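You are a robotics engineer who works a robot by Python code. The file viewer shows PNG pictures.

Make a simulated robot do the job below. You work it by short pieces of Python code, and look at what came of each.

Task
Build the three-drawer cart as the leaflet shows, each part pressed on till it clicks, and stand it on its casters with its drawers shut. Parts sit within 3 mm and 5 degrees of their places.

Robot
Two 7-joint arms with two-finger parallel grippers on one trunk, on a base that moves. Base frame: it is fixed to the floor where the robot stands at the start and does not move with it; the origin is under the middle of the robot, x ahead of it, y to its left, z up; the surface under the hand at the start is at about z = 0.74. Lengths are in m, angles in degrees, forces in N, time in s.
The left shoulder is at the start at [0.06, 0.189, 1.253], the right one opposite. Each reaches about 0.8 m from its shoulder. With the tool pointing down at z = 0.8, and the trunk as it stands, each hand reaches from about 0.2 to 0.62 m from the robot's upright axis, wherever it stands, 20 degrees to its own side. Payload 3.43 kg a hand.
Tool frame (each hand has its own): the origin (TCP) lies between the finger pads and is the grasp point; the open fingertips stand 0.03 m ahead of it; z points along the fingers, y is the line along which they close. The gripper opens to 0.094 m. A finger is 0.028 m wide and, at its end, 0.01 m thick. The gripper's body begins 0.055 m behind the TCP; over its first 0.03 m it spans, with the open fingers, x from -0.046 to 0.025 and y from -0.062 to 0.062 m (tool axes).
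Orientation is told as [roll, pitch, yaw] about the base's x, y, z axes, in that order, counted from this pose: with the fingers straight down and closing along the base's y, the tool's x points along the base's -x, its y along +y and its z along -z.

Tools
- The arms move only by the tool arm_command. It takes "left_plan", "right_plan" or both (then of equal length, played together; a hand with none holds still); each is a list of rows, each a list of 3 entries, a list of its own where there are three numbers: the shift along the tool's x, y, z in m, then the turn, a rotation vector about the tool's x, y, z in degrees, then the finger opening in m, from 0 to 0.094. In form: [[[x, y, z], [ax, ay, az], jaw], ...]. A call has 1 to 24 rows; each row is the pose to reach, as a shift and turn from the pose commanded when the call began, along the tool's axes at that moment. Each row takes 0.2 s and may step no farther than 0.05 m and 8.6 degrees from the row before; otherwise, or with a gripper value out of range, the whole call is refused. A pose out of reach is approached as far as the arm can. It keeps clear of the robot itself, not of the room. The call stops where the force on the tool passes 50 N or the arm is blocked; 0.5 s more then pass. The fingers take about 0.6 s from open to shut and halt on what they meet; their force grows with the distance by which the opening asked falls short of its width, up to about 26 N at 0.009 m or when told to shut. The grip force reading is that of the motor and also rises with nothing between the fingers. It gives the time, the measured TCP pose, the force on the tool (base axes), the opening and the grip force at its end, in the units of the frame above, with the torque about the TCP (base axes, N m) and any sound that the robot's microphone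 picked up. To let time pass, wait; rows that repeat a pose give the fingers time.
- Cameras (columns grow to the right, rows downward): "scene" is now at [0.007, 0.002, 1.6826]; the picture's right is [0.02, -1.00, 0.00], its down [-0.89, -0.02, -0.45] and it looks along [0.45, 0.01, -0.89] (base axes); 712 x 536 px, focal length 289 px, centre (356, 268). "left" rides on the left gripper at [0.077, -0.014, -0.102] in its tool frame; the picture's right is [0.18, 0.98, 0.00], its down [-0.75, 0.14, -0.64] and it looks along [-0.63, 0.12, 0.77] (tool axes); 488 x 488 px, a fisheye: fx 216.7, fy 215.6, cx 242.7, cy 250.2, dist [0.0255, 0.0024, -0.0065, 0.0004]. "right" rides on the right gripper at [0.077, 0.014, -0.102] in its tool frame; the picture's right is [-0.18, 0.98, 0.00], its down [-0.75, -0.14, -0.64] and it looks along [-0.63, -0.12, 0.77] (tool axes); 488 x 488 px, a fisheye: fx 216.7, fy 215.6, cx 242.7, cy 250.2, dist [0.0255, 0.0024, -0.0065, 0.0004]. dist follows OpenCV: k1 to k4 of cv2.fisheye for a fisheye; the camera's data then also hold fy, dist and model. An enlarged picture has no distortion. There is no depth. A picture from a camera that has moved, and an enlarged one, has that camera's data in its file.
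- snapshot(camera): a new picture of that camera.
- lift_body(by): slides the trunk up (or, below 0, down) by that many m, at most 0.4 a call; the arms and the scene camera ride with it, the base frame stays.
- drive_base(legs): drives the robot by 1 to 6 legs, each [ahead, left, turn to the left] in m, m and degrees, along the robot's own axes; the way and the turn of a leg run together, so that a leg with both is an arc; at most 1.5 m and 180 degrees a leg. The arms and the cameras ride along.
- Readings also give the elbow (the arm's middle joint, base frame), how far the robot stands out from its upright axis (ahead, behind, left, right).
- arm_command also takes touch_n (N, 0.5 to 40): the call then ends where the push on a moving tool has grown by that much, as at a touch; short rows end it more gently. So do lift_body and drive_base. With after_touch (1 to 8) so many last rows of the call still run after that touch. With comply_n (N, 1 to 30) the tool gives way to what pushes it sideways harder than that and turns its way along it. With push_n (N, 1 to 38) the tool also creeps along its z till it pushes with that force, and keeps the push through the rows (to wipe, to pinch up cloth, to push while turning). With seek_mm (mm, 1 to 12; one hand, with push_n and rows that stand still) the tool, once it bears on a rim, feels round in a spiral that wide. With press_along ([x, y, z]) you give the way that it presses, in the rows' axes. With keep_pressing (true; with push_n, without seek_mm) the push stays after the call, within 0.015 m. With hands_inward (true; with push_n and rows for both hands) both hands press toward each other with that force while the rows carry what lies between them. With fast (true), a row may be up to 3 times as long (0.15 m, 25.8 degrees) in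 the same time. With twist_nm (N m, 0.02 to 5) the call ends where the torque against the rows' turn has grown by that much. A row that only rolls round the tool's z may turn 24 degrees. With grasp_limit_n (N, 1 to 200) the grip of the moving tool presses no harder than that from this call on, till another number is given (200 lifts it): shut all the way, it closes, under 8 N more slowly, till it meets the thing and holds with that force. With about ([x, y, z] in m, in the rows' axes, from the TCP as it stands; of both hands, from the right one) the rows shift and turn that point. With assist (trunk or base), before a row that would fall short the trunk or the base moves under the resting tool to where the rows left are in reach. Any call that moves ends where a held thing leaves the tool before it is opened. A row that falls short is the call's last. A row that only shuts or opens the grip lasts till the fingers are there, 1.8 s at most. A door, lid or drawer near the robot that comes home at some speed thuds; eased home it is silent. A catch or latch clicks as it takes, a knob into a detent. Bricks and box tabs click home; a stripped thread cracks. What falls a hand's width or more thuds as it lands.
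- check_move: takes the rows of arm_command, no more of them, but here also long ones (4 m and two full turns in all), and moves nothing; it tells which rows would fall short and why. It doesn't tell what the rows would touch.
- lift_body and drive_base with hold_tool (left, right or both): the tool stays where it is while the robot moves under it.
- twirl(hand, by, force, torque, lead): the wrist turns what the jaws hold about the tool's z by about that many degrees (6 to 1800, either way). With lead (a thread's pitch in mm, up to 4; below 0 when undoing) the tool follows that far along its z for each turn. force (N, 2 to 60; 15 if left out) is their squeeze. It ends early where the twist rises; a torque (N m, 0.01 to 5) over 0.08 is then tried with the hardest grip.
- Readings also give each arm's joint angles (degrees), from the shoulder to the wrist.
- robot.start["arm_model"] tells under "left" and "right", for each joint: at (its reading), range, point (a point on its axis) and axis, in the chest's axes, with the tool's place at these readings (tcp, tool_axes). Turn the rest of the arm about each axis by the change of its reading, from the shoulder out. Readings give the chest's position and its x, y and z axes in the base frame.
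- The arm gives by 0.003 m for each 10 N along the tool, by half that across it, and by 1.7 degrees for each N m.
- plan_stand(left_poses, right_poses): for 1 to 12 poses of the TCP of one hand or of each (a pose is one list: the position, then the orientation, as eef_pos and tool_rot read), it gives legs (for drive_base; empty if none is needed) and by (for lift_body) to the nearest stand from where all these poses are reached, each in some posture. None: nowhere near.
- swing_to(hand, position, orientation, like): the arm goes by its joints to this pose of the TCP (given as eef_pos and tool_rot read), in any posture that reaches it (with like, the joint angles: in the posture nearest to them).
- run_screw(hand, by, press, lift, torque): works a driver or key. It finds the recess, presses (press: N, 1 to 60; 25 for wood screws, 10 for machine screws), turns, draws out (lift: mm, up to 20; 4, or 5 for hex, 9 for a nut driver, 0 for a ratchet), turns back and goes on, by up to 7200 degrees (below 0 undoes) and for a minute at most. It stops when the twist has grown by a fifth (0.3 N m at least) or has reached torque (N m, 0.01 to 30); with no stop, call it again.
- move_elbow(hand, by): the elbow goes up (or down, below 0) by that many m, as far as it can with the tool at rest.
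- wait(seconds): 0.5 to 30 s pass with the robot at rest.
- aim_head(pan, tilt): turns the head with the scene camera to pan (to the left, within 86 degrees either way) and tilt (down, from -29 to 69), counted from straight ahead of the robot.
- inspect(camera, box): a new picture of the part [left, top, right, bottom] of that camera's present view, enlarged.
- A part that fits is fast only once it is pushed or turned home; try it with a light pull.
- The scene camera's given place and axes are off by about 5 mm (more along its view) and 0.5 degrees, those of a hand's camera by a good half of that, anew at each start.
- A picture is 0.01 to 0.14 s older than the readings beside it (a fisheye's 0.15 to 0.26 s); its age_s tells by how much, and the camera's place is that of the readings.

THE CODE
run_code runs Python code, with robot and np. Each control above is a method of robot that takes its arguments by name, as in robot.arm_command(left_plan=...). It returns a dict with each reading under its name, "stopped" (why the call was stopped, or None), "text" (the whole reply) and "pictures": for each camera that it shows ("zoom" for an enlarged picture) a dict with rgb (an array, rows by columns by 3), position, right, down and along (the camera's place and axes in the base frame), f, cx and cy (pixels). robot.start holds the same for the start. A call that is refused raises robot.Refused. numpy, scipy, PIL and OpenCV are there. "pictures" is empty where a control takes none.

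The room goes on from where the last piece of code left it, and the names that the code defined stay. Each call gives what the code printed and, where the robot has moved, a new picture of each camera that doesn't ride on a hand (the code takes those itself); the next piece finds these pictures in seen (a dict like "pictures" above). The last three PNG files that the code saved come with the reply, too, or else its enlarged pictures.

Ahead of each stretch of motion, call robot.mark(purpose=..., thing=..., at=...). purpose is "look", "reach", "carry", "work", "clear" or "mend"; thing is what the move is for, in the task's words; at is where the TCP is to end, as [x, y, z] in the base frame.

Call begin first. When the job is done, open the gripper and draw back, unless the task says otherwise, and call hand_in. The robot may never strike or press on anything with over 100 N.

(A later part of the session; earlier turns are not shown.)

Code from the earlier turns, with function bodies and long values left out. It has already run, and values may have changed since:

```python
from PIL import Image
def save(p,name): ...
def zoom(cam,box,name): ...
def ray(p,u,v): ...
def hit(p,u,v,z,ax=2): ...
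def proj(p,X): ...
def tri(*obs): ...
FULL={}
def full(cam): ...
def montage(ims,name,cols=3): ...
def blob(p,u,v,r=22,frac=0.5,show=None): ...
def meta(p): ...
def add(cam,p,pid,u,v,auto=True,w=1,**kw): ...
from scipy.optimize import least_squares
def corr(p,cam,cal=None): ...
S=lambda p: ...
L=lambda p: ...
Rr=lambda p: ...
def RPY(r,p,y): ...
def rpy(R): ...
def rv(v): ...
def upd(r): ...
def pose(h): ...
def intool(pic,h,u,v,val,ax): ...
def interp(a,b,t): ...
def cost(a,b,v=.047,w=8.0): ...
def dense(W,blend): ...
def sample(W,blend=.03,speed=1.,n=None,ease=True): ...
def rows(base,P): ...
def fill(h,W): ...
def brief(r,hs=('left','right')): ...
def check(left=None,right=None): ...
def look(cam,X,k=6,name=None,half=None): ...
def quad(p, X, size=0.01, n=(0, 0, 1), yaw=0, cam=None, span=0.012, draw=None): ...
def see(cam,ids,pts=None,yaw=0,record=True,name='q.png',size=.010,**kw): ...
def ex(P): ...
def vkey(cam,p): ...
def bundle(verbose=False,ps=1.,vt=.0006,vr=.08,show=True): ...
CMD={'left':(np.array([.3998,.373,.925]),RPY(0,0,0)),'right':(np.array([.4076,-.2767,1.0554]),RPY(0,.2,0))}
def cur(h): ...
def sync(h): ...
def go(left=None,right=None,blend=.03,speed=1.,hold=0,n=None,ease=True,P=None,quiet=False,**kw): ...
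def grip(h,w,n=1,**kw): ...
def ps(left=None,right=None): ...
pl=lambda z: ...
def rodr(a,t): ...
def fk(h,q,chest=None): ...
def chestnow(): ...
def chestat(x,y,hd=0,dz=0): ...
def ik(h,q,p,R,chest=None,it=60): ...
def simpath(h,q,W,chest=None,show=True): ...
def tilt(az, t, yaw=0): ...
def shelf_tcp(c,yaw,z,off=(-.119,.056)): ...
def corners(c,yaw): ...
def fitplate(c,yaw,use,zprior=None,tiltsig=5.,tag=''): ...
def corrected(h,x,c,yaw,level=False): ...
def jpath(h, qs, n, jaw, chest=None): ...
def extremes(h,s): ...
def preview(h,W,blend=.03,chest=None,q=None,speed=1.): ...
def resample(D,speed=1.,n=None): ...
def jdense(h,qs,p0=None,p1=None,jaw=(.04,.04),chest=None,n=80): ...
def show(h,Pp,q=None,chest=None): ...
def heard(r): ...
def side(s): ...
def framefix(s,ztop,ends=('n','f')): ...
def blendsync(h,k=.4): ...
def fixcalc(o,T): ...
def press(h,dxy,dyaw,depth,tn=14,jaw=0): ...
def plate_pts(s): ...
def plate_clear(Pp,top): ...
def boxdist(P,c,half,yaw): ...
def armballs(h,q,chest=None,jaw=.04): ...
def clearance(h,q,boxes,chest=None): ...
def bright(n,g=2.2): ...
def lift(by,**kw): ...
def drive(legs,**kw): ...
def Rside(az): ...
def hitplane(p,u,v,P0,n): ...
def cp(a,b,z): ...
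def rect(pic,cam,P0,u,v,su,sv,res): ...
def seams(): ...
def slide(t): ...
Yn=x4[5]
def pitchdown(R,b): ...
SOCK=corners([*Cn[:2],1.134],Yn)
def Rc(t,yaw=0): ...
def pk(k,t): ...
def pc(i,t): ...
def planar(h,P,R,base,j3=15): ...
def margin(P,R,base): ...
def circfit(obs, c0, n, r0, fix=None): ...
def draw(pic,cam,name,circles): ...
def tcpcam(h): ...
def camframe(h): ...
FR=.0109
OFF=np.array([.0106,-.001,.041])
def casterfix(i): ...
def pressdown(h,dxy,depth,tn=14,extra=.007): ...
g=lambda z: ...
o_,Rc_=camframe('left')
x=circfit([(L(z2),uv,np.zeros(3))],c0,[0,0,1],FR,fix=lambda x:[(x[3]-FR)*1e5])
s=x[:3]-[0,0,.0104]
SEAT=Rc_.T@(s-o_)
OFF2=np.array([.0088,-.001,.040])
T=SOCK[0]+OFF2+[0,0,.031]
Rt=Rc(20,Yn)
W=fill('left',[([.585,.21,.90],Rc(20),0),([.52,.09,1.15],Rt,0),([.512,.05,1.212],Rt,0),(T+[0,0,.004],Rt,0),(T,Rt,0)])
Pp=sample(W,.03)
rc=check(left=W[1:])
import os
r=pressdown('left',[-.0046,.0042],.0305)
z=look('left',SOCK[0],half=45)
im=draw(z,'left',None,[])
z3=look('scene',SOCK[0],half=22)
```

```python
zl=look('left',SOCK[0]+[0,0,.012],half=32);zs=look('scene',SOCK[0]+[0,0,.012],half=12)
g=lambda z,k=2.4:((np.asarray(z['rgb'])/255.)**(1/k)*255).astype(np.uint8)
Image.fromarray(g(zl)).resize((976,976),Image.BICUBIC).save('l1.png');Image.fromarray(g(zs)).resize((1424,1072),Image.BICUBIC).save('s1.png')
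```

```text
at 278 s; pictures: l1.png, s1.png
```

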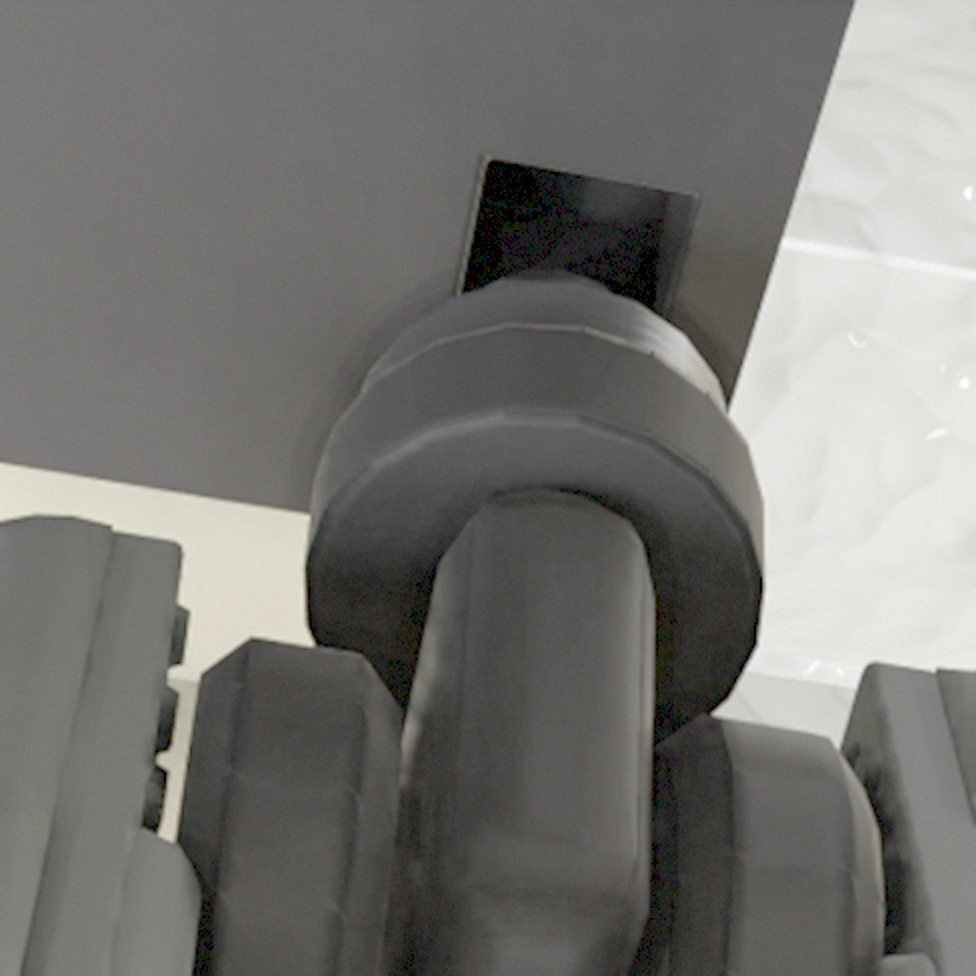

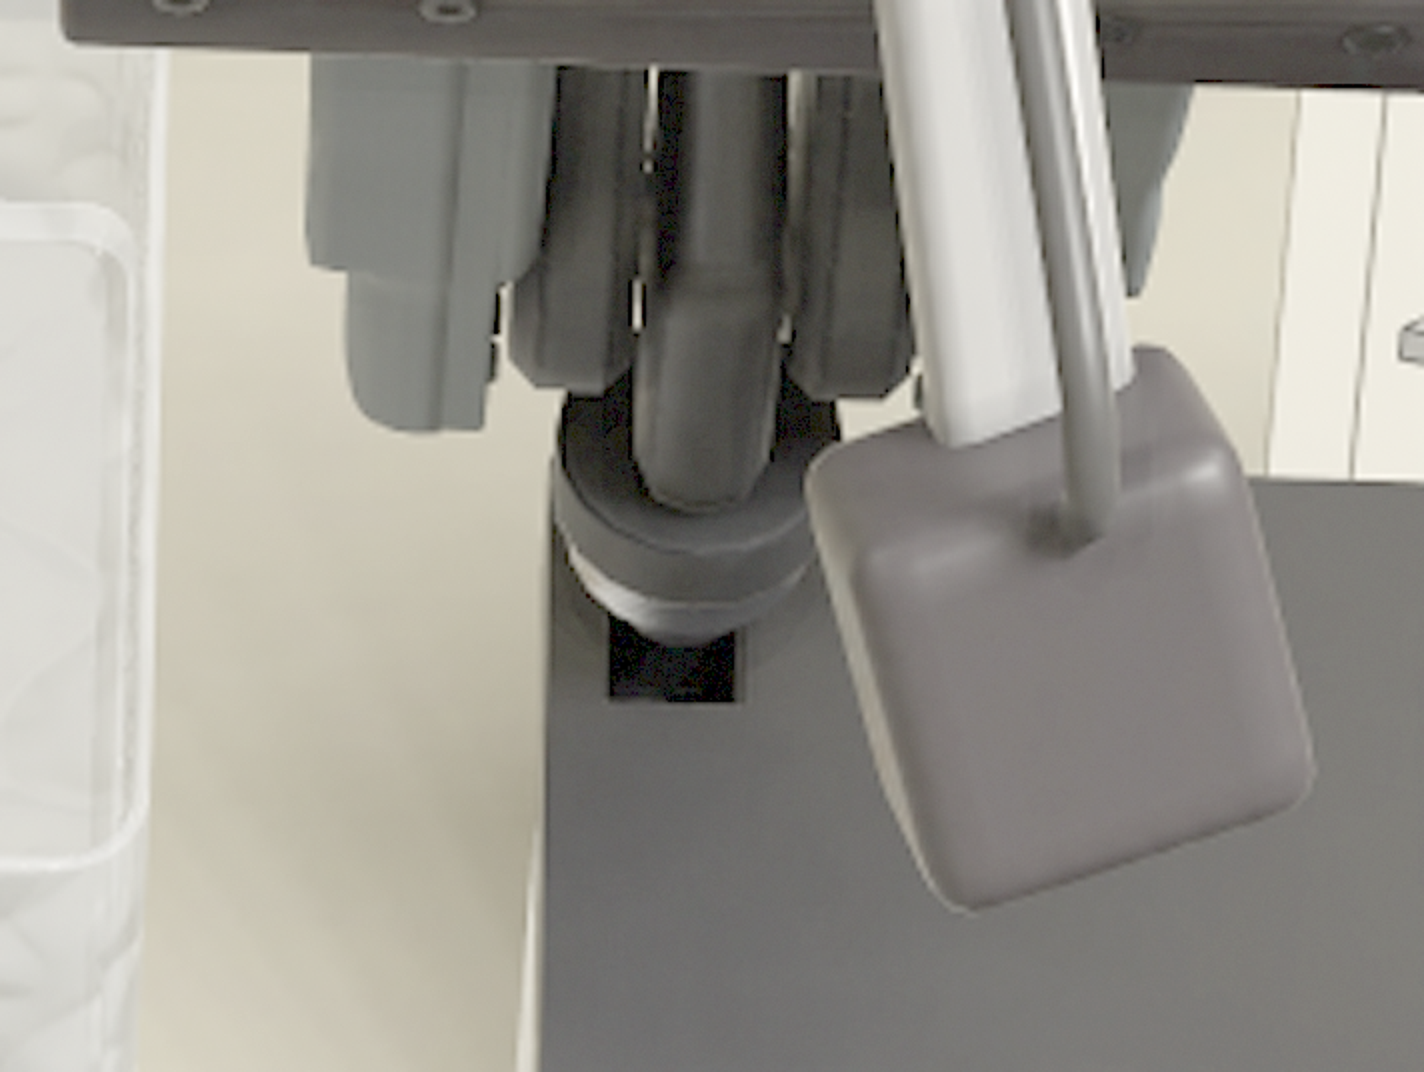

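```python
ql,qs=L(zl),S(zs)
for a,b in(((483,155),(609,700)),((698,194),(741,702))): pass
# socket near corners: hand picture (left=-y), scene picture (left=+y)
nl=[hit(ql,483/2,155/2,1.134),hit(ql,698/2,194/2,1.134)];ns=[hit(qs,742/2,703/2,1.134),hit(qs,607/2,700/2,1.134)]
print(nl,ns,tri((ql,483/2,155/2),(qs,742/2,703/2)),tri((ql,698/2,194/2),(qs,607/2,700/2)))
skl=np.mean(nl,0)+[.0054,0,0];sks=np.mean(ns,0)+[.0054,0,0]
tl=[(u/2,v/2) for u,v in[(503,410),(432,428),(370,461),(325,505),(306,560),(310,620),(580,414),(655,440),(712,478),(748,526),(763,580),(757,640),(730,697)]]
ts=[(u/2,v/2) for u,v in[(557,435),(563,470),(590,512),(630,540),(690,553),(745,548),(790,528),(566,398),(838,430),(828,400)]]
xl=circfit([(ql,tl,np.zeros(3))],SOCK[0]+[0,0,.022],[0,0,1],FR,fix=lambda x:[(x[3]-FR)*1e5])
xs=circfit([(qs,ts,np.zeros(3))],SOCK[0]+[0,0,.022],[0,0,1],FR,fix=lambda x:[(x[2]-xl[2])*1e5])
print('hand: to go',np.round((skl-xl[:3])*1000,1),'scene',np.round((sks-xs[:3])*1000,1))
o_,Rc_=camframe('left');print('flange vs SEAT',np.round((xl[:3]-[0,0,.0104]-(o_+Rc_@SEAT))*1000,1))
# with a free normal
def fitn(x):
    n=np.array([x[3],x[4],1.]);n/=np.linalg.norm(n)
    out=[(np.linalg.norm(hitplane(ql,u,v,x[:3],n)-x[:3])-FR)*1000 for u,v in tl]
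    return out
sN=least_squares(fitn,np.r_[xl[:3],0,0],x_scale=[1e-3]*3+[.05]*2);print(sN.x,np.abs(sN.fun).max())
```

```text
[array([ 0.4936, -0.0496,  1.134 ]), array([ 0.4937, -0.0391,  1.134 ])] [array([ 0.4977, -0.0511,  1.134 ]), array([ 0.4977, -0.0406,  1.134 ])] (array([ 0.4804, -0.0501,  1.1523]), [0.0009, 0.0009]) (array([ 0.4859, -0.0402,  1.1458]), [0.0011, 0.0011])
[ 0.5011 -0.0447  1.1544  0.0109] res 0.41
[ 0.5051 -0.0463  1.1544  0.0109] res 0.2
hand: to go [ -2.    0.3 -20.4] scene [ -1.9   0.5 -20.4]
flange vs SEAT [ 1.2 -0.2 -0.4]
[ 0.5027 -0.0445  1.1533 -0.0878 -0.009 ] 0.13529867390499156
at 278 s; pictures: none, as the robot has not moved
```

```python
p,R=pose('left');c=sN.x[:3];n=np.array([sN.x[3],sN.x[4],1.]);n/=np.linalg.norm(n)
Q=rv([0,4.8,0]);print(Q@n)
tgt=np.r_[skl[:2],c[2]+.004]
p2=tgt+Q@(p-c);R2=Q@R;print(p,p2,rpy(R2))
robot.mark(purpose='mend',thing='caster',at=[float(x) for x in p2])
rc=check(left=[(p+[0,0,.003],R,0),(p2,R2,0)])
if 'every row' in rc['text']:
    r=go(P={'left':[(p+[0,0,.003],R,0),(p2,R2,0)]},hold=2)
    full('left');full('scene')
    zl=look('left',SOCK[0]+[0,0,.012],half=32);zs=look('scene',SOCK[0]+[0,0,.012],half=12)
    Image.fromarray(g(zl)).resize((976,976),Image.BICUBIC).save('l2.png');Image.fromarray(g(zs)).resize((1424,1072),Image.BICUBIC).save('s2.png')
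```

```text
[-0.0038 -0.0089  1.    ]
[ 0.5096 -0.0446  1.1855] [ 0.5087 -0.0444  1.1888] [ -0.287  -15.8007  -0.9728]
every row is in reach
t 278.8 stopped: None
  left [0.5092, -0.0445, 1.1886] [0.0, -15.9, -1.1] F [-0.3, 0.2, -0.3] T [-0.01, 0.03, 0.01] w 0.0315 g 25.9 q [-30.5, 27.1, 14.8, 79.4, -10.8, 45.0, 36.0]
  | left_mean force: [-0.37, 0.05, -0.23]
  | right_mean force: [0.01, -0.03, -2.64]
  | left joints allow a turn about the tool's z of: [200.0, -130.0]
  read-cmd left [ 0.5 -0.1 -0.2  0.3 -0.1 -0. ]
at 279 s; pictures: scene, l2.png, s2.png
```

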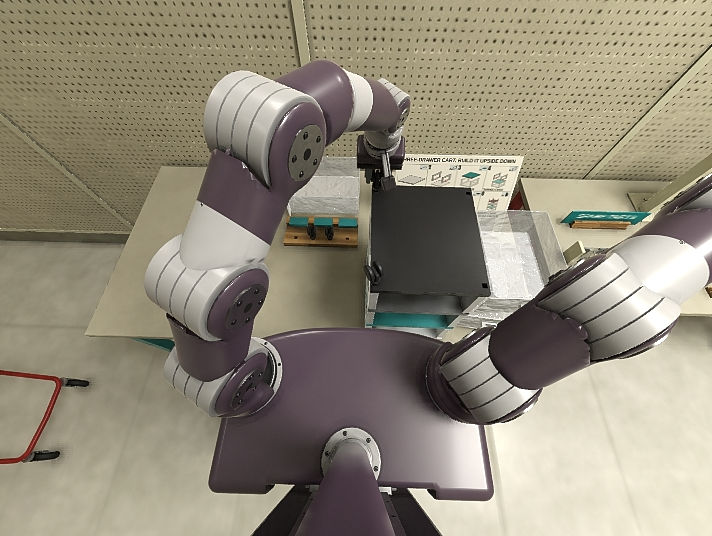

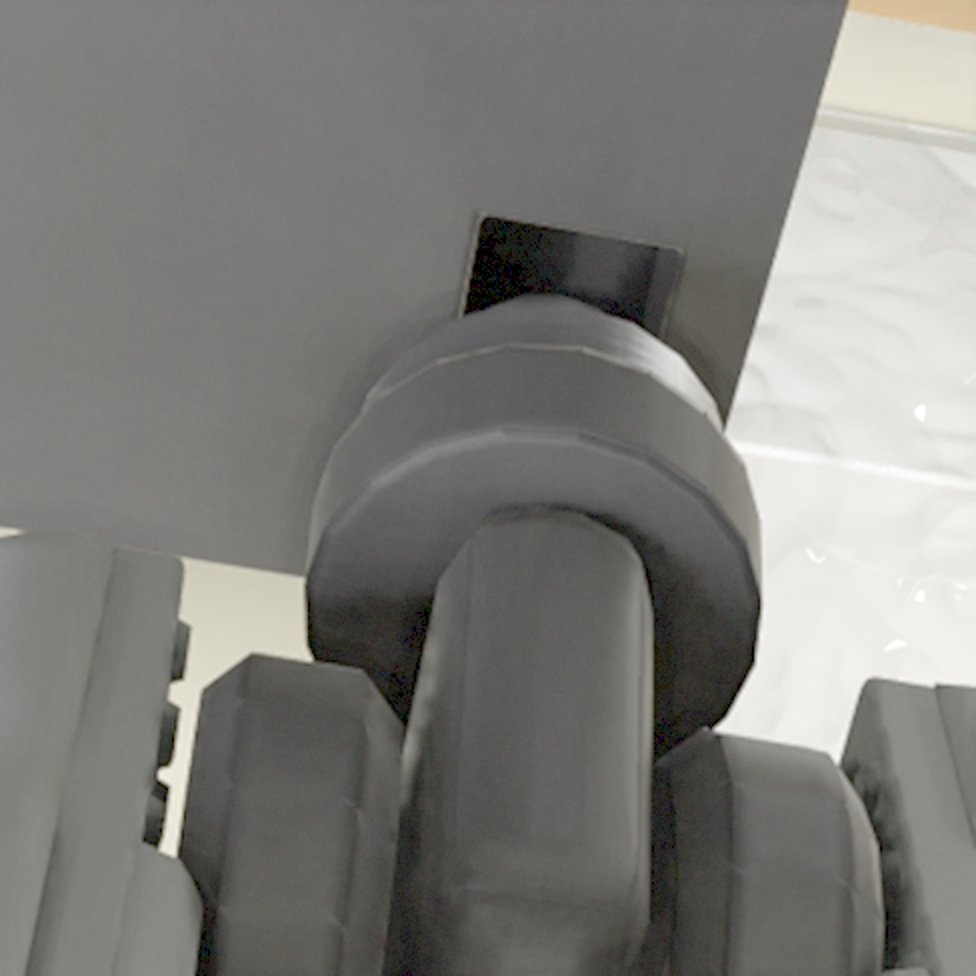

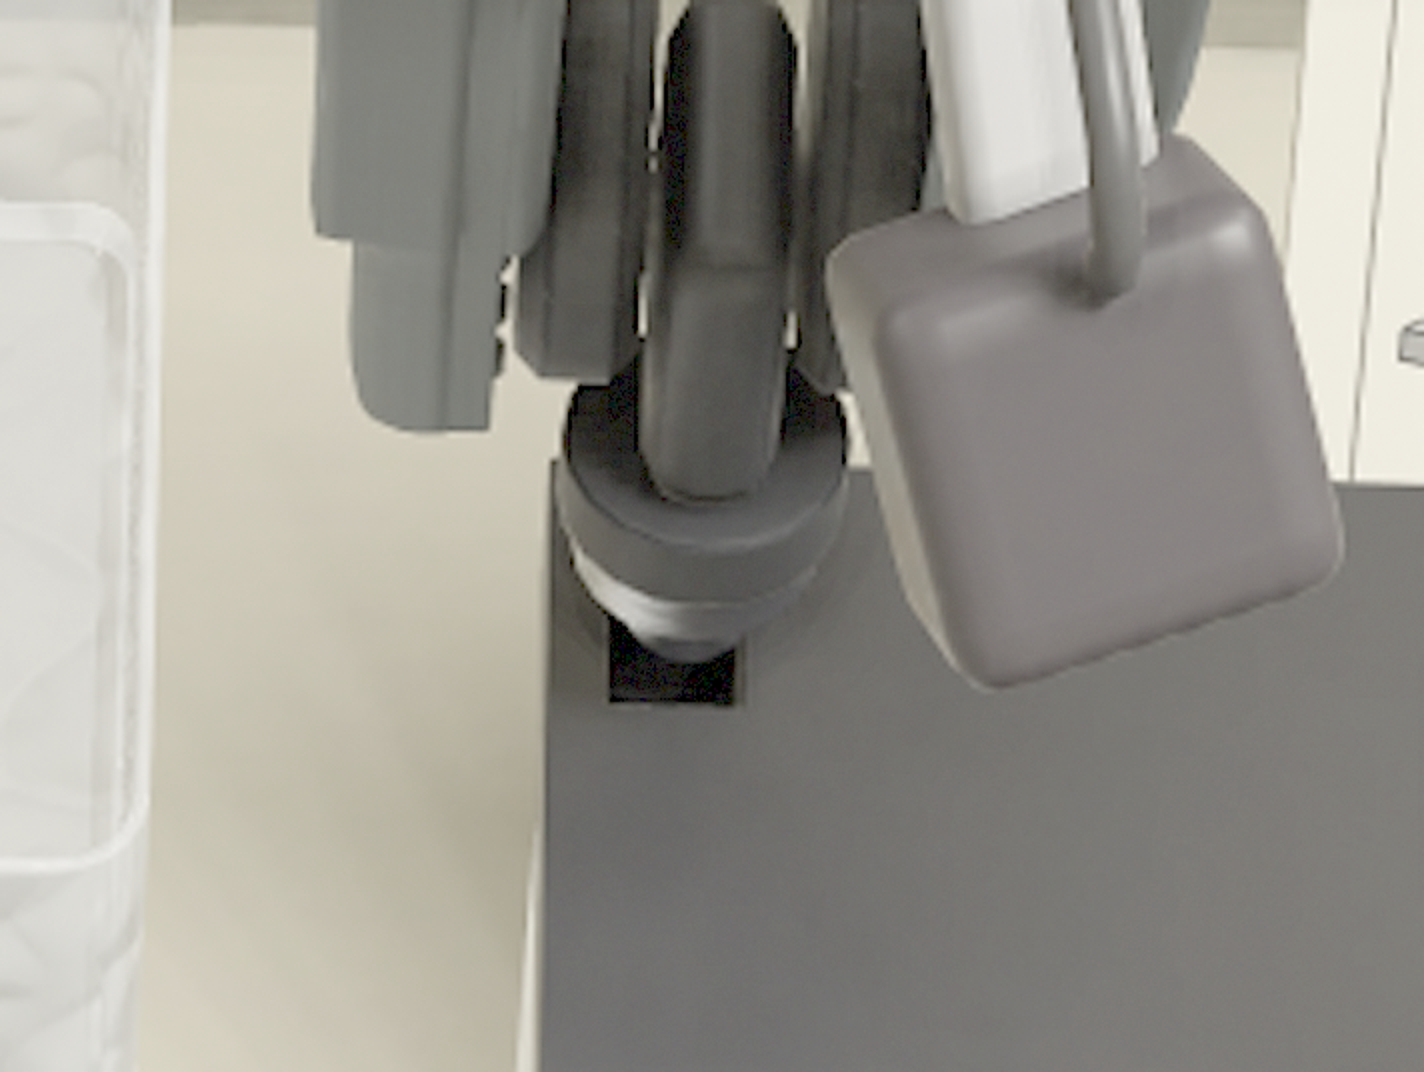

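```python
ql,qs=L(zl),S(zs)
nl=[hit(ql,477/2,211/2,1.134),hit(ql,686/2,248/2,1.134)];ns=[hit(qs,742/2,706/2,1.134),hit(qs,607/2,703/2,1.134)]
skl=np.mean(nl,0)+[.0054,0,0];sks=np.mean(ns,0)+[.0054,0,0];print(nl,skl,sks)
tl=[(u/2,v/2) for u,v in[(502,429),(431,447),(369,480),(325,524),(306,579),(310,639),(580,433),(654,459),(711,497),(747,545),(761,598),(755,658),(728,715)]]
ts=[(u/2,v/2) for u,v in[(563,435),(570,470),(597,510),(637,536),(695,549),(755,541),(805,515),(838,475),(847,430),(836,395),(574,395)]]
sN=least_squares(fitn,np.r_[SOCK[0]+[0,0,.024],0,0],x_scale=[1e-3]*3+[.05]*2);print(sN.x,np.abs(sN.fun).max())
xl=circfit([(ql,tl,np.zeros(3))],SOCK[0]+[0,0,.022],[0,0,1],FR,fix=lambda x:[(x[3]-FR)*1e5])
xs=circfit([(qs,ts,np.zeros(3))],SOCK[0]+[0,0,.022],[0,0,1],FR,fix=lambda x:[(x[2]-xl[2])*1e5])
print('hand: to go',np.round((skl-xl[:3])*1000,1),'scene',np.round((sks-xs[:3])*1000,1))
```

```text
[array([ 0.4955, -0.0491,  1.134 ]), array([ 0.4956, -0.0383,  1.134 ])] [ 0.5009 -0.0437  1.134 ] [ 0.5029 -0.0459  1.134 ]
[ 0.5004 -0.0444  1.1579 -0.0099 -0.0114] 0.12391460950190829
[ 0.5002 -0.0445  1.1582  0.0109] res 0.17
[ 0.5022 -0.0466  1.1582  0.0108] res 0.28
hand: to go [  0.7   0.8 -24.2] scene [  0.8   0.7 -24.2]
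at 279 s; pictures: none, as the robot has not moved
```

```python
robot.mark(purpose='work',thing='caster',at=[float(x) for x in CMD['left'][0]+[0,0,-.014]])
r=pressdown('left',[.0005,.0008],.0138);print(r.get('heard'))
```

```text
t 281.2 stopped: stopped in row 9 (left hand): the force on the tool changed by as much as was asked; the commanded pose now lies on the row's line, as far along as the tool got
  left [0.5098, -0.0439, 1.1753] [-0.1, -16.0, -0.9] F [-0.4, 0.5, 0.3] T [0.02, -0.01, 0.0] w 0.0315 g 26.0 q [-30.3, 27.7, 15.8, 79.9, -11.0, 43.0, 36.3]
  | left joints allow a turn about the tool's z of: [200.0, -130.0]
  | heard: snap
  | stopped in row 9 (left hand): the force on the tool changed by as much as was asked; the commanded pose now lies on the row's line, as far along as the tool got
  read-cmd left [0. 0. 0. 0. 0. 0.]
snap
at 281 s; pictures: scene
```

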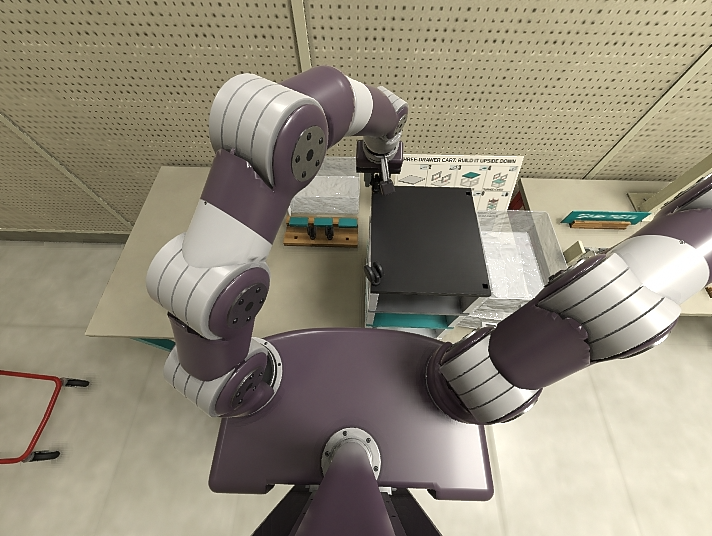

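```python
z=zoom('scene',[480,130,712,305],'r1.png');full('right');save(FULL['right'],'r2.png')
import glob;print(sorted(glob.glob('*.png'))[:80])
save(robot.start['pictures']['scene'],'r3.png')
```

```text
['a.png', 'b.png', 'c.png', 'c1.png', 'c2.png', 'l1.png', 'l2.png', 'left.png', 'q.png', 'q2.png', 'q_right.png', 'q_scene.png', 'r1.png', 'r2.png', 'right.png', 's1.png', 's2.png']
at 281 s; pictures: r1.png, r2.png, r3.png
```

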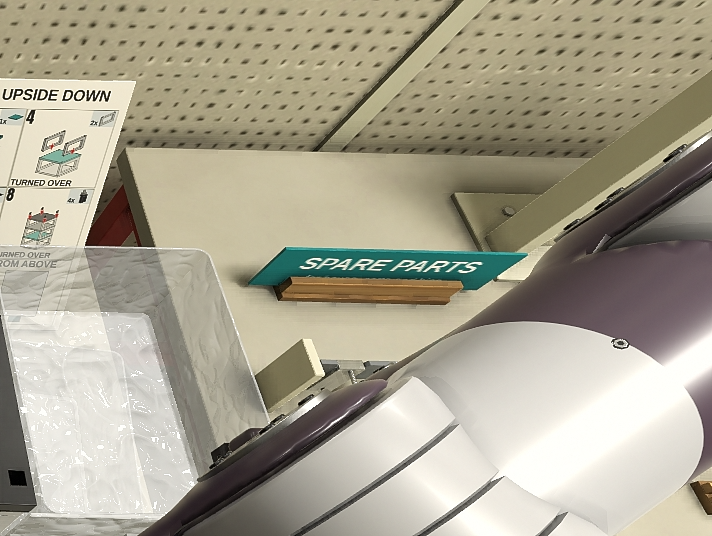

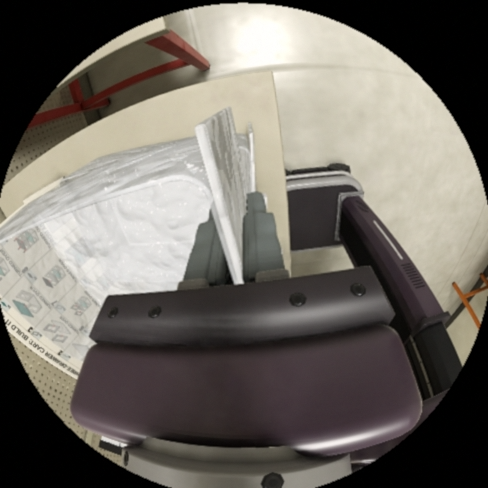

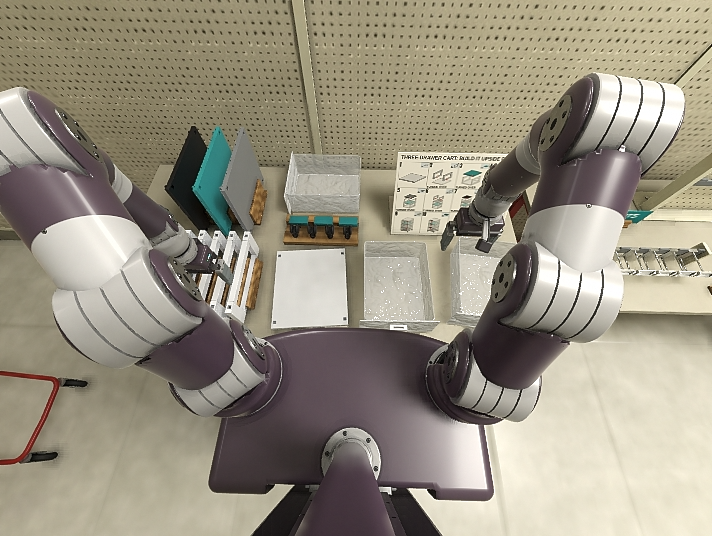

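```python
q=S(z)
for nm,uv in dict(block_top=(310,340),block_l=(256,376),bench_corner=(125,148),bench_edge=(157,246),sign=(286,247)).items():
    print(nm,[np.round(hit(q,*uv,zz),3) for zz in(.74,.85,.95,1.05)])
zr=zoom('right',[30,0,230,200],'r2.png');bright('r2.png',1.5)
```

```text
block_top [array([ 0.626, -0.869,  0.74 ]), array([ 0.553, -0.769,  0.85 ]), array([ 0.488, -0.678,  0.95 ]), array([ 0.422, -0.587,  1.05 ])]
block_l [array([ 0.571, -0.784,  0.74 ]), array([ 0.505, -0.694,  0.85 ]), array([ 0.445, -0.612,  0.95 ]), array([ 0.385, -0.531,  1.05 ])]
bench_corner [array([ 0.945, -0.709,  0.74 ]), array([ 0.836, -0.627,  0.85 ]), array([ 0.737, -0.554,  0.95 ]), array([ 0.638, -0.48 ,  1.05 ])]
bench_edge [array([ 0.77 , -0.711,  0.74 ]), array([ 0.681, -0.63 ,  0.85 ]), array([ 0.6  , -0.555,  0.95 ]), array([ 0.52 , -0.481,  1.05 ])]
sign [array([ 0.773, -0.885,  0.74 ]), array([ 0.684, -0.783,  0.85 ]), array([ 0.603, -0.691,  0.95 ]), array([ 0.522, -0.598,  1.05 ])]
at 281 s; pictures: r2.png
```

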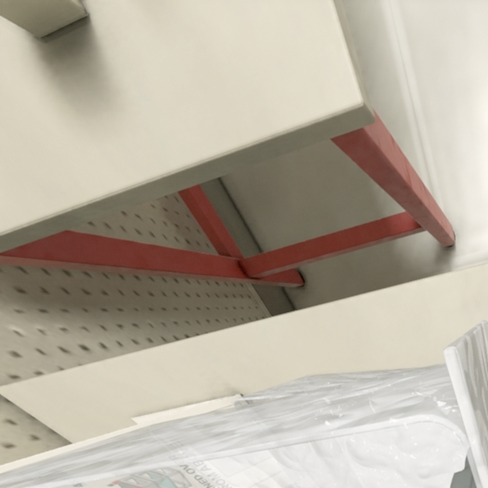

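```python
qr=Rr(zr)
for zz in(.74,.8,.85): print(zz,np.round(hit(qr,365,103,zz),3),np.round(hit(qr,0,232,zz),3),np.round(hit(qr,40,38,zz),3),np.round(hit(qr,88,15,zz),3))
```

```text
0.74 [ 0.347 -0.717  0.74 ] [ 0.739 -0.718  0.74 ] [ 0.565 -0.782  0.74 ] [ 0.521 -0.782  0.74 ]
0.8 [ 0.332 -0.692  0.8  ] [ 0.655 -0.694  0.8  ] [ 0.512 -0.746  0.8  ] [ 0.475 -0.746  0.8  ]
0.85 [ 0.319 -0.672  0.85 ] [ 0.585 -0.673  0.85 ] [ 0.467 -0.716  0.85 ] [ 0.437 -0.716  0.85 ]
at 281 s; pictures: none, as the robot has not moved
```

```python
for by in(-.11,-.125,-.14,-.16):
  for dz in(.0,.02,.04,.06):
    b=(0,by,0,dz)
    out=[]
    for t in(17,20,25):
        out.append('t%d k1 %5.1f %5.1f s1 %5.1f %5.1f s2 %5.1f %5.1f'%(t,margin(np.array([.6045,.1035,.8045]),Rc(t),b),margin(np.array([.5925,.1035,.8745]),Rc(t),b),margin(SOCK[1]+OFF,Rc(t),b),margin(SOCK[1]+OFF+[0,0,.035],Rc(t),b),margin(SOCK[2]+OFF,Rc(t),b),margin(SOCK[2]+OFF+[0,0,.058],Rc(t),b)))
    print(by,dz,' | '.join(out))
print([ (t,round(margin(np.array([.6045,.168,.8045]),Rc(t),(0,0,0,0)),1),round(margin(np.array([.5925,.168,.8745]),Rc(t),(0,0,0,0)),1)) for t in(20,23,25)])
```

```text
-0.11 0.0 t17 k1  15.7  13.9 s1 -11.9 -17.7 s2   3.0  -7.3 | t20 k1  11.1   8.4 s1  -7.9 -13.5 s2   3.8  -6.2 | t25 k1   1.9  -0.5 s1  -1.8  -7.1 s2   4.5  -4.9
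-0.11 0.02 t17 k1  11.8  13.4 s1  -8.9 -14.3 s2   6.3  -3.7 | t20 k1  11.9   7.9 s1  -4.9 -10.2 s2   7.1  -2.7 | t25 k1   2.6  -1.0 s1   1.0  -4.0 s2   7.6  -1.6
-0.11 0.04 t17 k1   7.8  13.2 s1  -6.0 -11.1 s2   9.6  -0.1 | t20 k1  10.6   7.7 s1  -2.2  -7.1 s2  10.2   0.8 | t25 k1   3.7  -1.3 s1   3.6  -1.1 s2  10.5   1.7
-0.11 0.06 t17 k1   3.6  13.3 s1  -3.3  -8.1 s2  12.7   3.3 | t20 k1   6.2   7.8 s1   0.5  -4.2 s2  13.2   4.1 | t25 k1   5.4  -1.2 s1   6.1   1.7 s2  13.2   4.8
-0.125 0.0 t17 k1  15.3  14.2 s1  -9.4 -15.2 s2   4.5  -5.9 | t20 k1  11.4   8.7 s1  -5.5 -11.1 s2   5.4  -4.8 | t25 k1   2.2  -0.2 s1   0.5  -4.8 s2   6.1  -3.6
-0.125 0.02 t17 k1  11.5  13.7 s1  -6.4 -11.8 s2   8.0  -2.2 | t20 k1  12.3   8.2 s1  -2.6  -7.8 s2   8.7  -1.3 | t25 k1   2.9  -0.7 s1   3.3  -1.7 s2   9.2  -0.1
-0.125 0.04 t17 k1   7.5  13.5 s1  -3.6  -8.7 s2  11.3   1.4 | t20 k1  10.2   8.0 s1   0.2  -4.8 s2  12.0   2.3 | t25 k1   4.1  -1.0 s1   5.9   1.2 s2  12.2   3.2
-0.125 0.06 t17 k1   3.2  13.6 s1  -0.9  -5.7 s2  14.6   4.9 | t20 k1   5.9   8.1 s1   2.8  -1.9 s2  15.0   5.7 | t25 k1   5.8  -0.9 s1   8.4   4.0 s2  14.9   6.4
-0.14 0.0 t17 k1  14.8  14.6 s1  -7.2 -12.9 s2   6.1  -4.6 | t20 k1  11.9   9.1 s1  -3.3  -8.9 s2   6.9  -3.6 | t25 k1   2.7   0.2 s1   2.6  -2.7 s2   7.6  -2.3
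-0.14 0.02 t17 k1  11.0  14.1 s1  -4.2  -9.6 s2   9.6  -0.9 | t20 k1  12.8   8.6 s1  -0.4  -5.6 s2  10.3   0.1 | t25 k1   3.4  -0.3 s1   5.4   0.4 s2  10.7   1.2
-0.14 0.04 t17 k1   7.0  13.9 s1  -1.3  -6.4 s2  13.0   2.8 | t20 k1   9.7   8.4 s1   2.4  -2.6 s2  13.6   3.7 | t25 k1   4.6  -0.5 s1   8.1   3.3 s2  13.8   4.6
-0.14 0.06 t17 k1   2.7  14.1 s1   1.4  -3.5 s2  16.4   6.4 | t20 k1   5.4   8.5 s1   5.1   0.3 s2  16.8   7.2 | t25 k1   6.4  -0.5 s1  10.6   6.1 s2  16.6   7.9
-0.16 0.0 t17 k1  13.9  15.3 s1  -4.5 -10.1 s2   8.0  -3.1 | t20 k1  12.8   9.9 s1  -0.7  -6.2 s2   8.8  -2.0 | t25 k1   3.6   1.0 s1   5.3  -0.0 s2   9.5  -0.7
-0.16 0.02 t17 k1  10.1  14.9 s1  -1.5  -6.9 s2  11.7   0.8 | t20 k1  12.9   9.4 s1   2.3  -3.0 s2  12.4   1.8 | t25 k1   4.3   0.5 s1   8.1   3.0 s2  12.8   2.9
-0.16 0.04 t17 k1   6.1  14.7 s1   1.4  -3.7 s2  15.2   4.6 | t20 k1   8.8   9.2 s1   5.1   0.1 s2  15.8   5.5 | t25 k1   5.6   0.3 s1  10.8   6.0 s2  15.9   6.4
-0.16 0.06 t17 k1   1.8  14.9 s1   4.1  -0.8 s2  18.7   8.3 | t20 k1   4.5   9.3 s1   7.8   3.0 s2  19.1   9.2 | t25 k1   7.5   0.4 s1  13.4   8.8 s2  18.7   9.8
[(20, np.float64(11.1), np.float64(8.4)), (23, np.float64(5.5), np.float64(3.0)), (25, np.float64(1.8), np.float64(-0.5))]
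at 281 s; pictures: none, as the robot has not moved
```

```python
p,R=CMD['left']
G=np.array([.6035,.1685,.8030]);Rg=Rc(23)
W=[(p+[0,.004,.052],R,.05),([.515,.06,1.215],Rc(20),.05),([.53,.13,1.08],Rg,.05),(G+[-.012,0,.07],Rg,.05)]
q=show('left',sample(fill('left',W),.03))
rc=check(left=W)
if 'every row' in rc['text']:
    robot.mark(purpose='clear',thing='caster',at=[float(x) for x in p+[0,0,.052]])
    grip('left',.05,quiet=True)
    robot.mark(purpose='reach',thing='caster',at=[float(x) for x in G])
    r=go(left=W,blend=.02,hold=2)
    full('left');full('scene')
    z=look('left',[.605,.168,.7955],half=45);z2=look('scene',[.605,.168,.7955],half=30)
    cc=[(np.array([.605,.168+d,.7955]),[0,1,0],.018) for d in(-.015,.015)]
    montage([draw(z,'left',None,cc),draw(z2,'scene',None,cc)],'k2.png')
```

```text
[ 0.509 -0.042  1.197] [-30.  27.  14.  79. -10.  46.  35.] 0.000 minz 1.159 maxx 0.540 y -0.104 0.021
[ 0.51  -0.018  1.224] [-27.  23.  13.  81. -10.  48.  32.] 0.000 minz 1.186 maxx 0.540 y -0.080 0.045
[0.513 0.025 1.219] [-22.  18.  16.  86. -10.  42.  28.] 0.000 minz 1.182 maxx 0.540 y -0.037 0.088
[0.516 0.064 1.202] [-17.  16.  19.  90. -10.  35.  25.] 0.000 minz 1.164 maxx 0.542 y 0.002 0.126
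[0.521 0.086 1.165] [-14.  17.  23.  92. -11.  27.  23.] 0.000 minz 1.127 maxx 0.546 y 0.024 0.148
[0.525 0.106 1.126] [-12.  20.  26.  93. -12.  20.  22.] 0.000 minz 1.088 maxx 0.551 y 0.044 0.168
[0.53  0.125 1.087] [ -9.  24.  29.  92. -14.  13.  22.] 0.000 minz 1.049 maxx 0.556 y 0.063 0.187
[0.54  0.136 1.046] [ -7.  29.  31.  88. -17.   9.  23.] 0.000 minz 1.008 maxx 0.567 y 0.074 0.198
[0.552 0.144 1.005] [ -6.  36.  33.  82. -20.   6.  25.] 0.000 minz 0.967 maxx 0.579 y 0.082 0.206
[0.565 0.152 0.964] [ -5.  44.  34.  75. -22.   4.  26.] 0.000 minz 0.926 maxx 0.591 y 0.090 0.214
[0.577 0.159 0.922] [ -4.  52.  32.  69. -22.   3.  25.] 0.000 minz 0.885 maxx 0.603 y 0.097 0.221
[0.587 0.165 0.889] [ -3.  61.  27.  66. -20.   3.  23.] 0.000 minz 0.852 maxx 0.613 y 0.103 0.227
[0.592 0.168 0.873] [ -2.  67.  23.  65. -19.   2.  21.] 0.000 minz 0.835 maxx 0.618 y 0.107 0.231
every row is in reach
t 285.1 stopped: None
  left [0.5923, 0.167, 0.874] [0.1, -22.8, -0.3] F [-0.8, 0.3, -0.3] T [0.01, 0.01, -0.01] w 0.0492 g 0.0 q [-2.5, 66.3, 22.8, 65.7, -18.7, 2.4, 20.7]
  | left_mean force: [0.79, 0.17, -0.69]
  | right_mean force: [-0.02, 0.04, -2.68]
  | left joints allow a turn about the tool's z of: [320.0, -160.0]
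  read-cmd left [ 0.8 -1.5  1.   0.1  0.2 -0.3]
at 285 s; pictures: scene, k2.png
```

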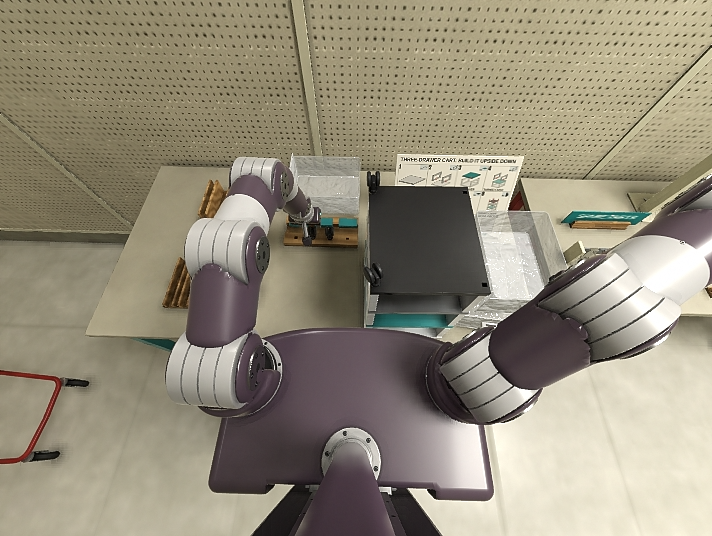

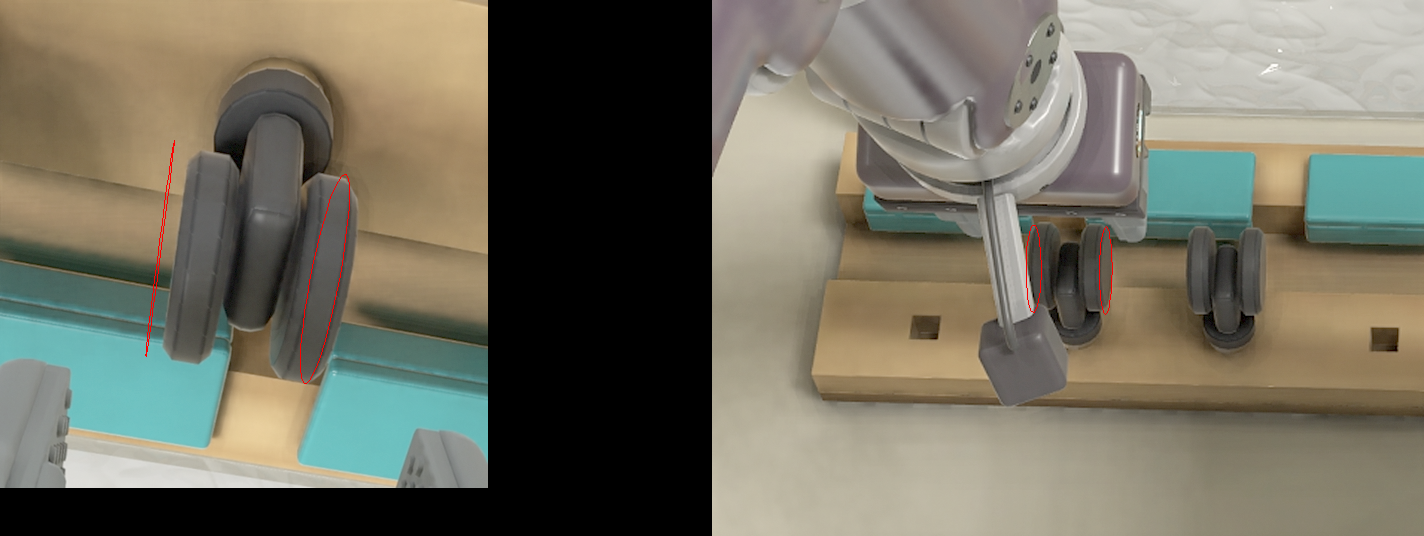

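```python
G=np.array([.6035,.1700,.8030])
r=go(left=[(G+[-.003,0,.03],Rg,.05),(G,Rg,.05)],speed=.7)
r=grip('left',0)
robot.mark(purpose='carry',thing='caster',at=[float(x) for x in SOCK[1]+OFF2])
W=[(G+[0,0,.04],Rg,0),([.53,.14,1.02],Rc(21),0),([.42,.09,1.17],Rc(21),0),([.40,.07,1.185],Rc(21),0)]
r=go(left=[(G+[0,0,.02],Rg,0)],speed=.3,quiet=True);print(r['left_force'],r['left_width'])
rc=check(left=W)
if 'every row' in rc['text'] and r['left_width']>.028:
    r=go(left=W)
    full('left');save(FULL['left'],'k2.png')
```

```text
t 286.3 stopped: None
  left [0.6049, 0.1683, 0.802] [0.1, -22.8, -0.3] F [-0.3, 0.1, -0.3] T [0.0, 0.05, 0.0] w 0.0492 g 0.2 q [-2.3, 85.9, 11.5, 56.1, -11.3, 3.6, 13.1]
  | left joints allow a turn about the tool's z of: [210.0, -160.0]
  read-cmd left [ 1.4 -1.7 -1.   0.1  0.2 -0.3]
t 287.3 stopped: None
  left [0.6051, 0.1687, 0.8023] [0.0, -22.8, -0.3] F [-0.7, 0.4, -1.1] T [-0.02, 0.02, -0.01] w 0.0317 g 26.0 q [-2.3, 85.9, 11.5, 56.0, -11.5, 4.0, 13.2]
  | left_mean force: [0.02, 0.01, -0.01]
  | right_mean force: [0.01, -0.04, -2.39]
  | left joints allow a turn about the tool's z of: [210.0, -160.0]
  read-cmd left [ 1.6 -1.3 -0.7  0.   0.2 -0.3]
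[0.1, 0.0, -0.7] 0.0317
every row is in reach
t 290.8 stopped: None
  left [0.4013, 0.0706, 1.1841] [0.2, -21.1, -0.2] F [-0.1, 0.2, -0.4] T [-0.03, 0.02, 0.01] w 0.0312 g 25.5 q [-23.7, -5.4, 29.7, 113.3, -20.3, 24.3, 40.6]
  | left joints allow a turn about the tool's z of: [210.0, -130.0]
  read-cmd left [ 1.3  0.6 -0.9  0.2 -0.1 -0.1]
at 291 s; pictures: scene, k2.png
```

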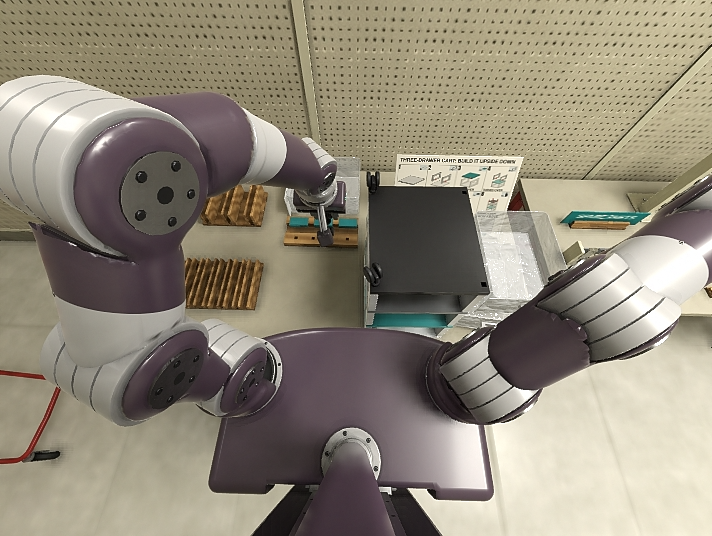

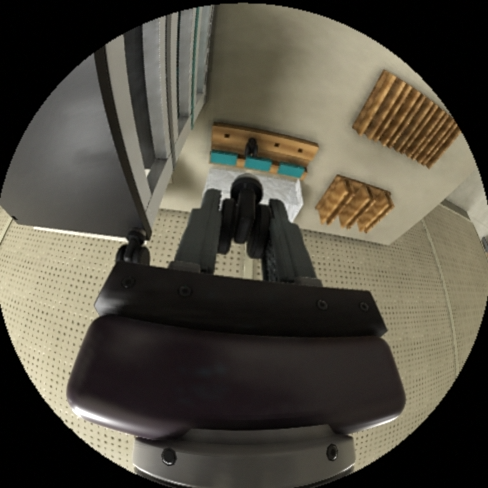

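```python
r=lift(.04)
r=drive([[0,-.159,-.2]])
print(r['text'][-400:])
full('scene');full('left');save(FULL['left'],'k2.png')
```

```text
t 291.8 stopped: None
  left [0.401, 0.0687, 1.2252] [0.2, -21.1, -0.3] F [0.2, -0.5, -1.1] T [-0.03, -0.02, -0.02] w 0.0312 g 26.2 q [-23.6, -5.3, 29.3, 113.5, -20.2, 24.3, 40.4]
  right [0.275, -0.5016, 1.0231] [-0.1, -0.1, 90.3] F [0.3, -0.3, -2.5] T [-0.11, 0.27, -0.02] w 0.0114 g 26.3 q [55.8, 38.1, 23.5, 99.3, 0.8, 19.0, -146.7]
trunk [-0.874, 0.116] [array([ 1. , -1.3,  0.2]), array([ 0. , -1.6, -1.9])]
t 294.0 stopped: None
  left [0.4004, -0.0885, 1.2238] [0.1, -21.1, -0.3] F [0.5, -0.1, -0.6] T [-0.01, -0.03, -0.02] w 0.0312 g 25.8 q [-23.5, -5.3, 29.3, 113.5, -20.1, 24.3, 40.2]
  right [0.2729, -0.659, 1.0236] [-0.1, -0.1, 90.2] F [0.0, 0.0, -2.8] T [-0.09, 0.28, 0.01] w 0.0114 g 25.6 q [55.8, 37.9, 23.5, 99.5, 0.8, 19.1, -146.7]
base [-0.     -0.1588  0.2   ] [array([ 0.5, -0.8, -1.2]), array([-2. , -1.3, -1.4])]
asp_force: 25.6
right_joint angles: [55.8, 37.9, 23.5, 99.5, 0.8, 19.1, -146.7]
right_elbow: [0.2004, -0.5551, 1.4738]
trunk travel left (down, up): [-0.875, 0.115]
robot x, y, heading: [-0.0, -0.1588, 0.2]
stands out: [0.425, 0.23, 0.273, 0.605]
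chest position: [0.0013, -0.161, 1.3026]
chest axes: [[1.0, -0.0005, -0.0011], [0.0005, 1.0, 0.0016], [0.0011, -0.0016, 1.0]]
head pan, tilt: [1.4, 62.9]
at 294 s; pictures: scene, k2.png
```

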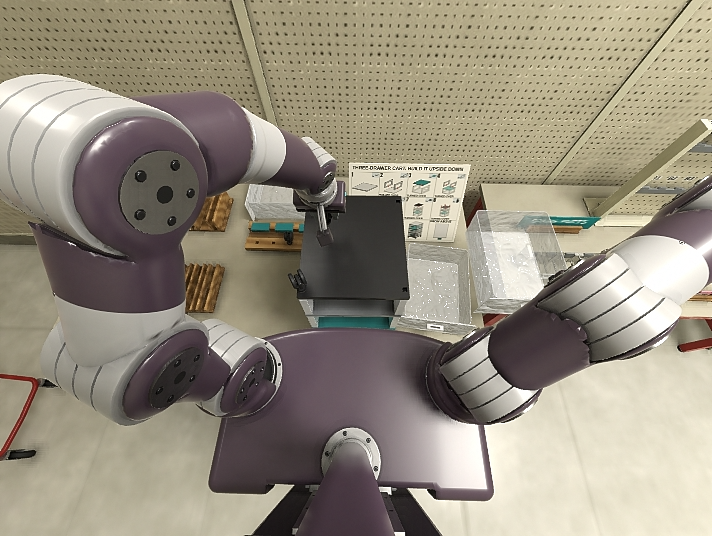

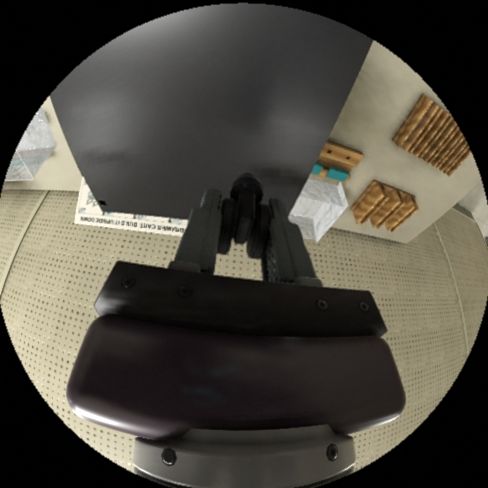

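```python
o_,Rc_=camframe('left');s=o_+Rc_@SEAT
zl=look('left',s+[0,0,.012],half=30);Image.fromarray(g(zl,2.6)).resize((976,976),Image.BICUBIC).save('l3.png')
ims=[]
for i in(1,2):
    z=look('scene',SOCK[i],half=14);dr=[];uv,Y,sz,sc=quad(z,SOCK[i],cam='scene',yaw=Yn,draw=dr,span=.014);print(i,Y,sz,np.round((Y-SOCK[i])*1000,1))
    ims.append(draw(z,'scene',None,[(Y,[0,0,1],.0054)]))
montage(ims,'s3.png')
```

```text
1 [ 0.5039 -0.2703  1.134 ] 0.011200000000000015 [2.2 7.  0. ]
2 [ 0.254  -0.2707  1.134 ] 0.011200000000000015 [1.7 3.7 0. ]
at 294 s; pictures: l3.png, s3.png
```

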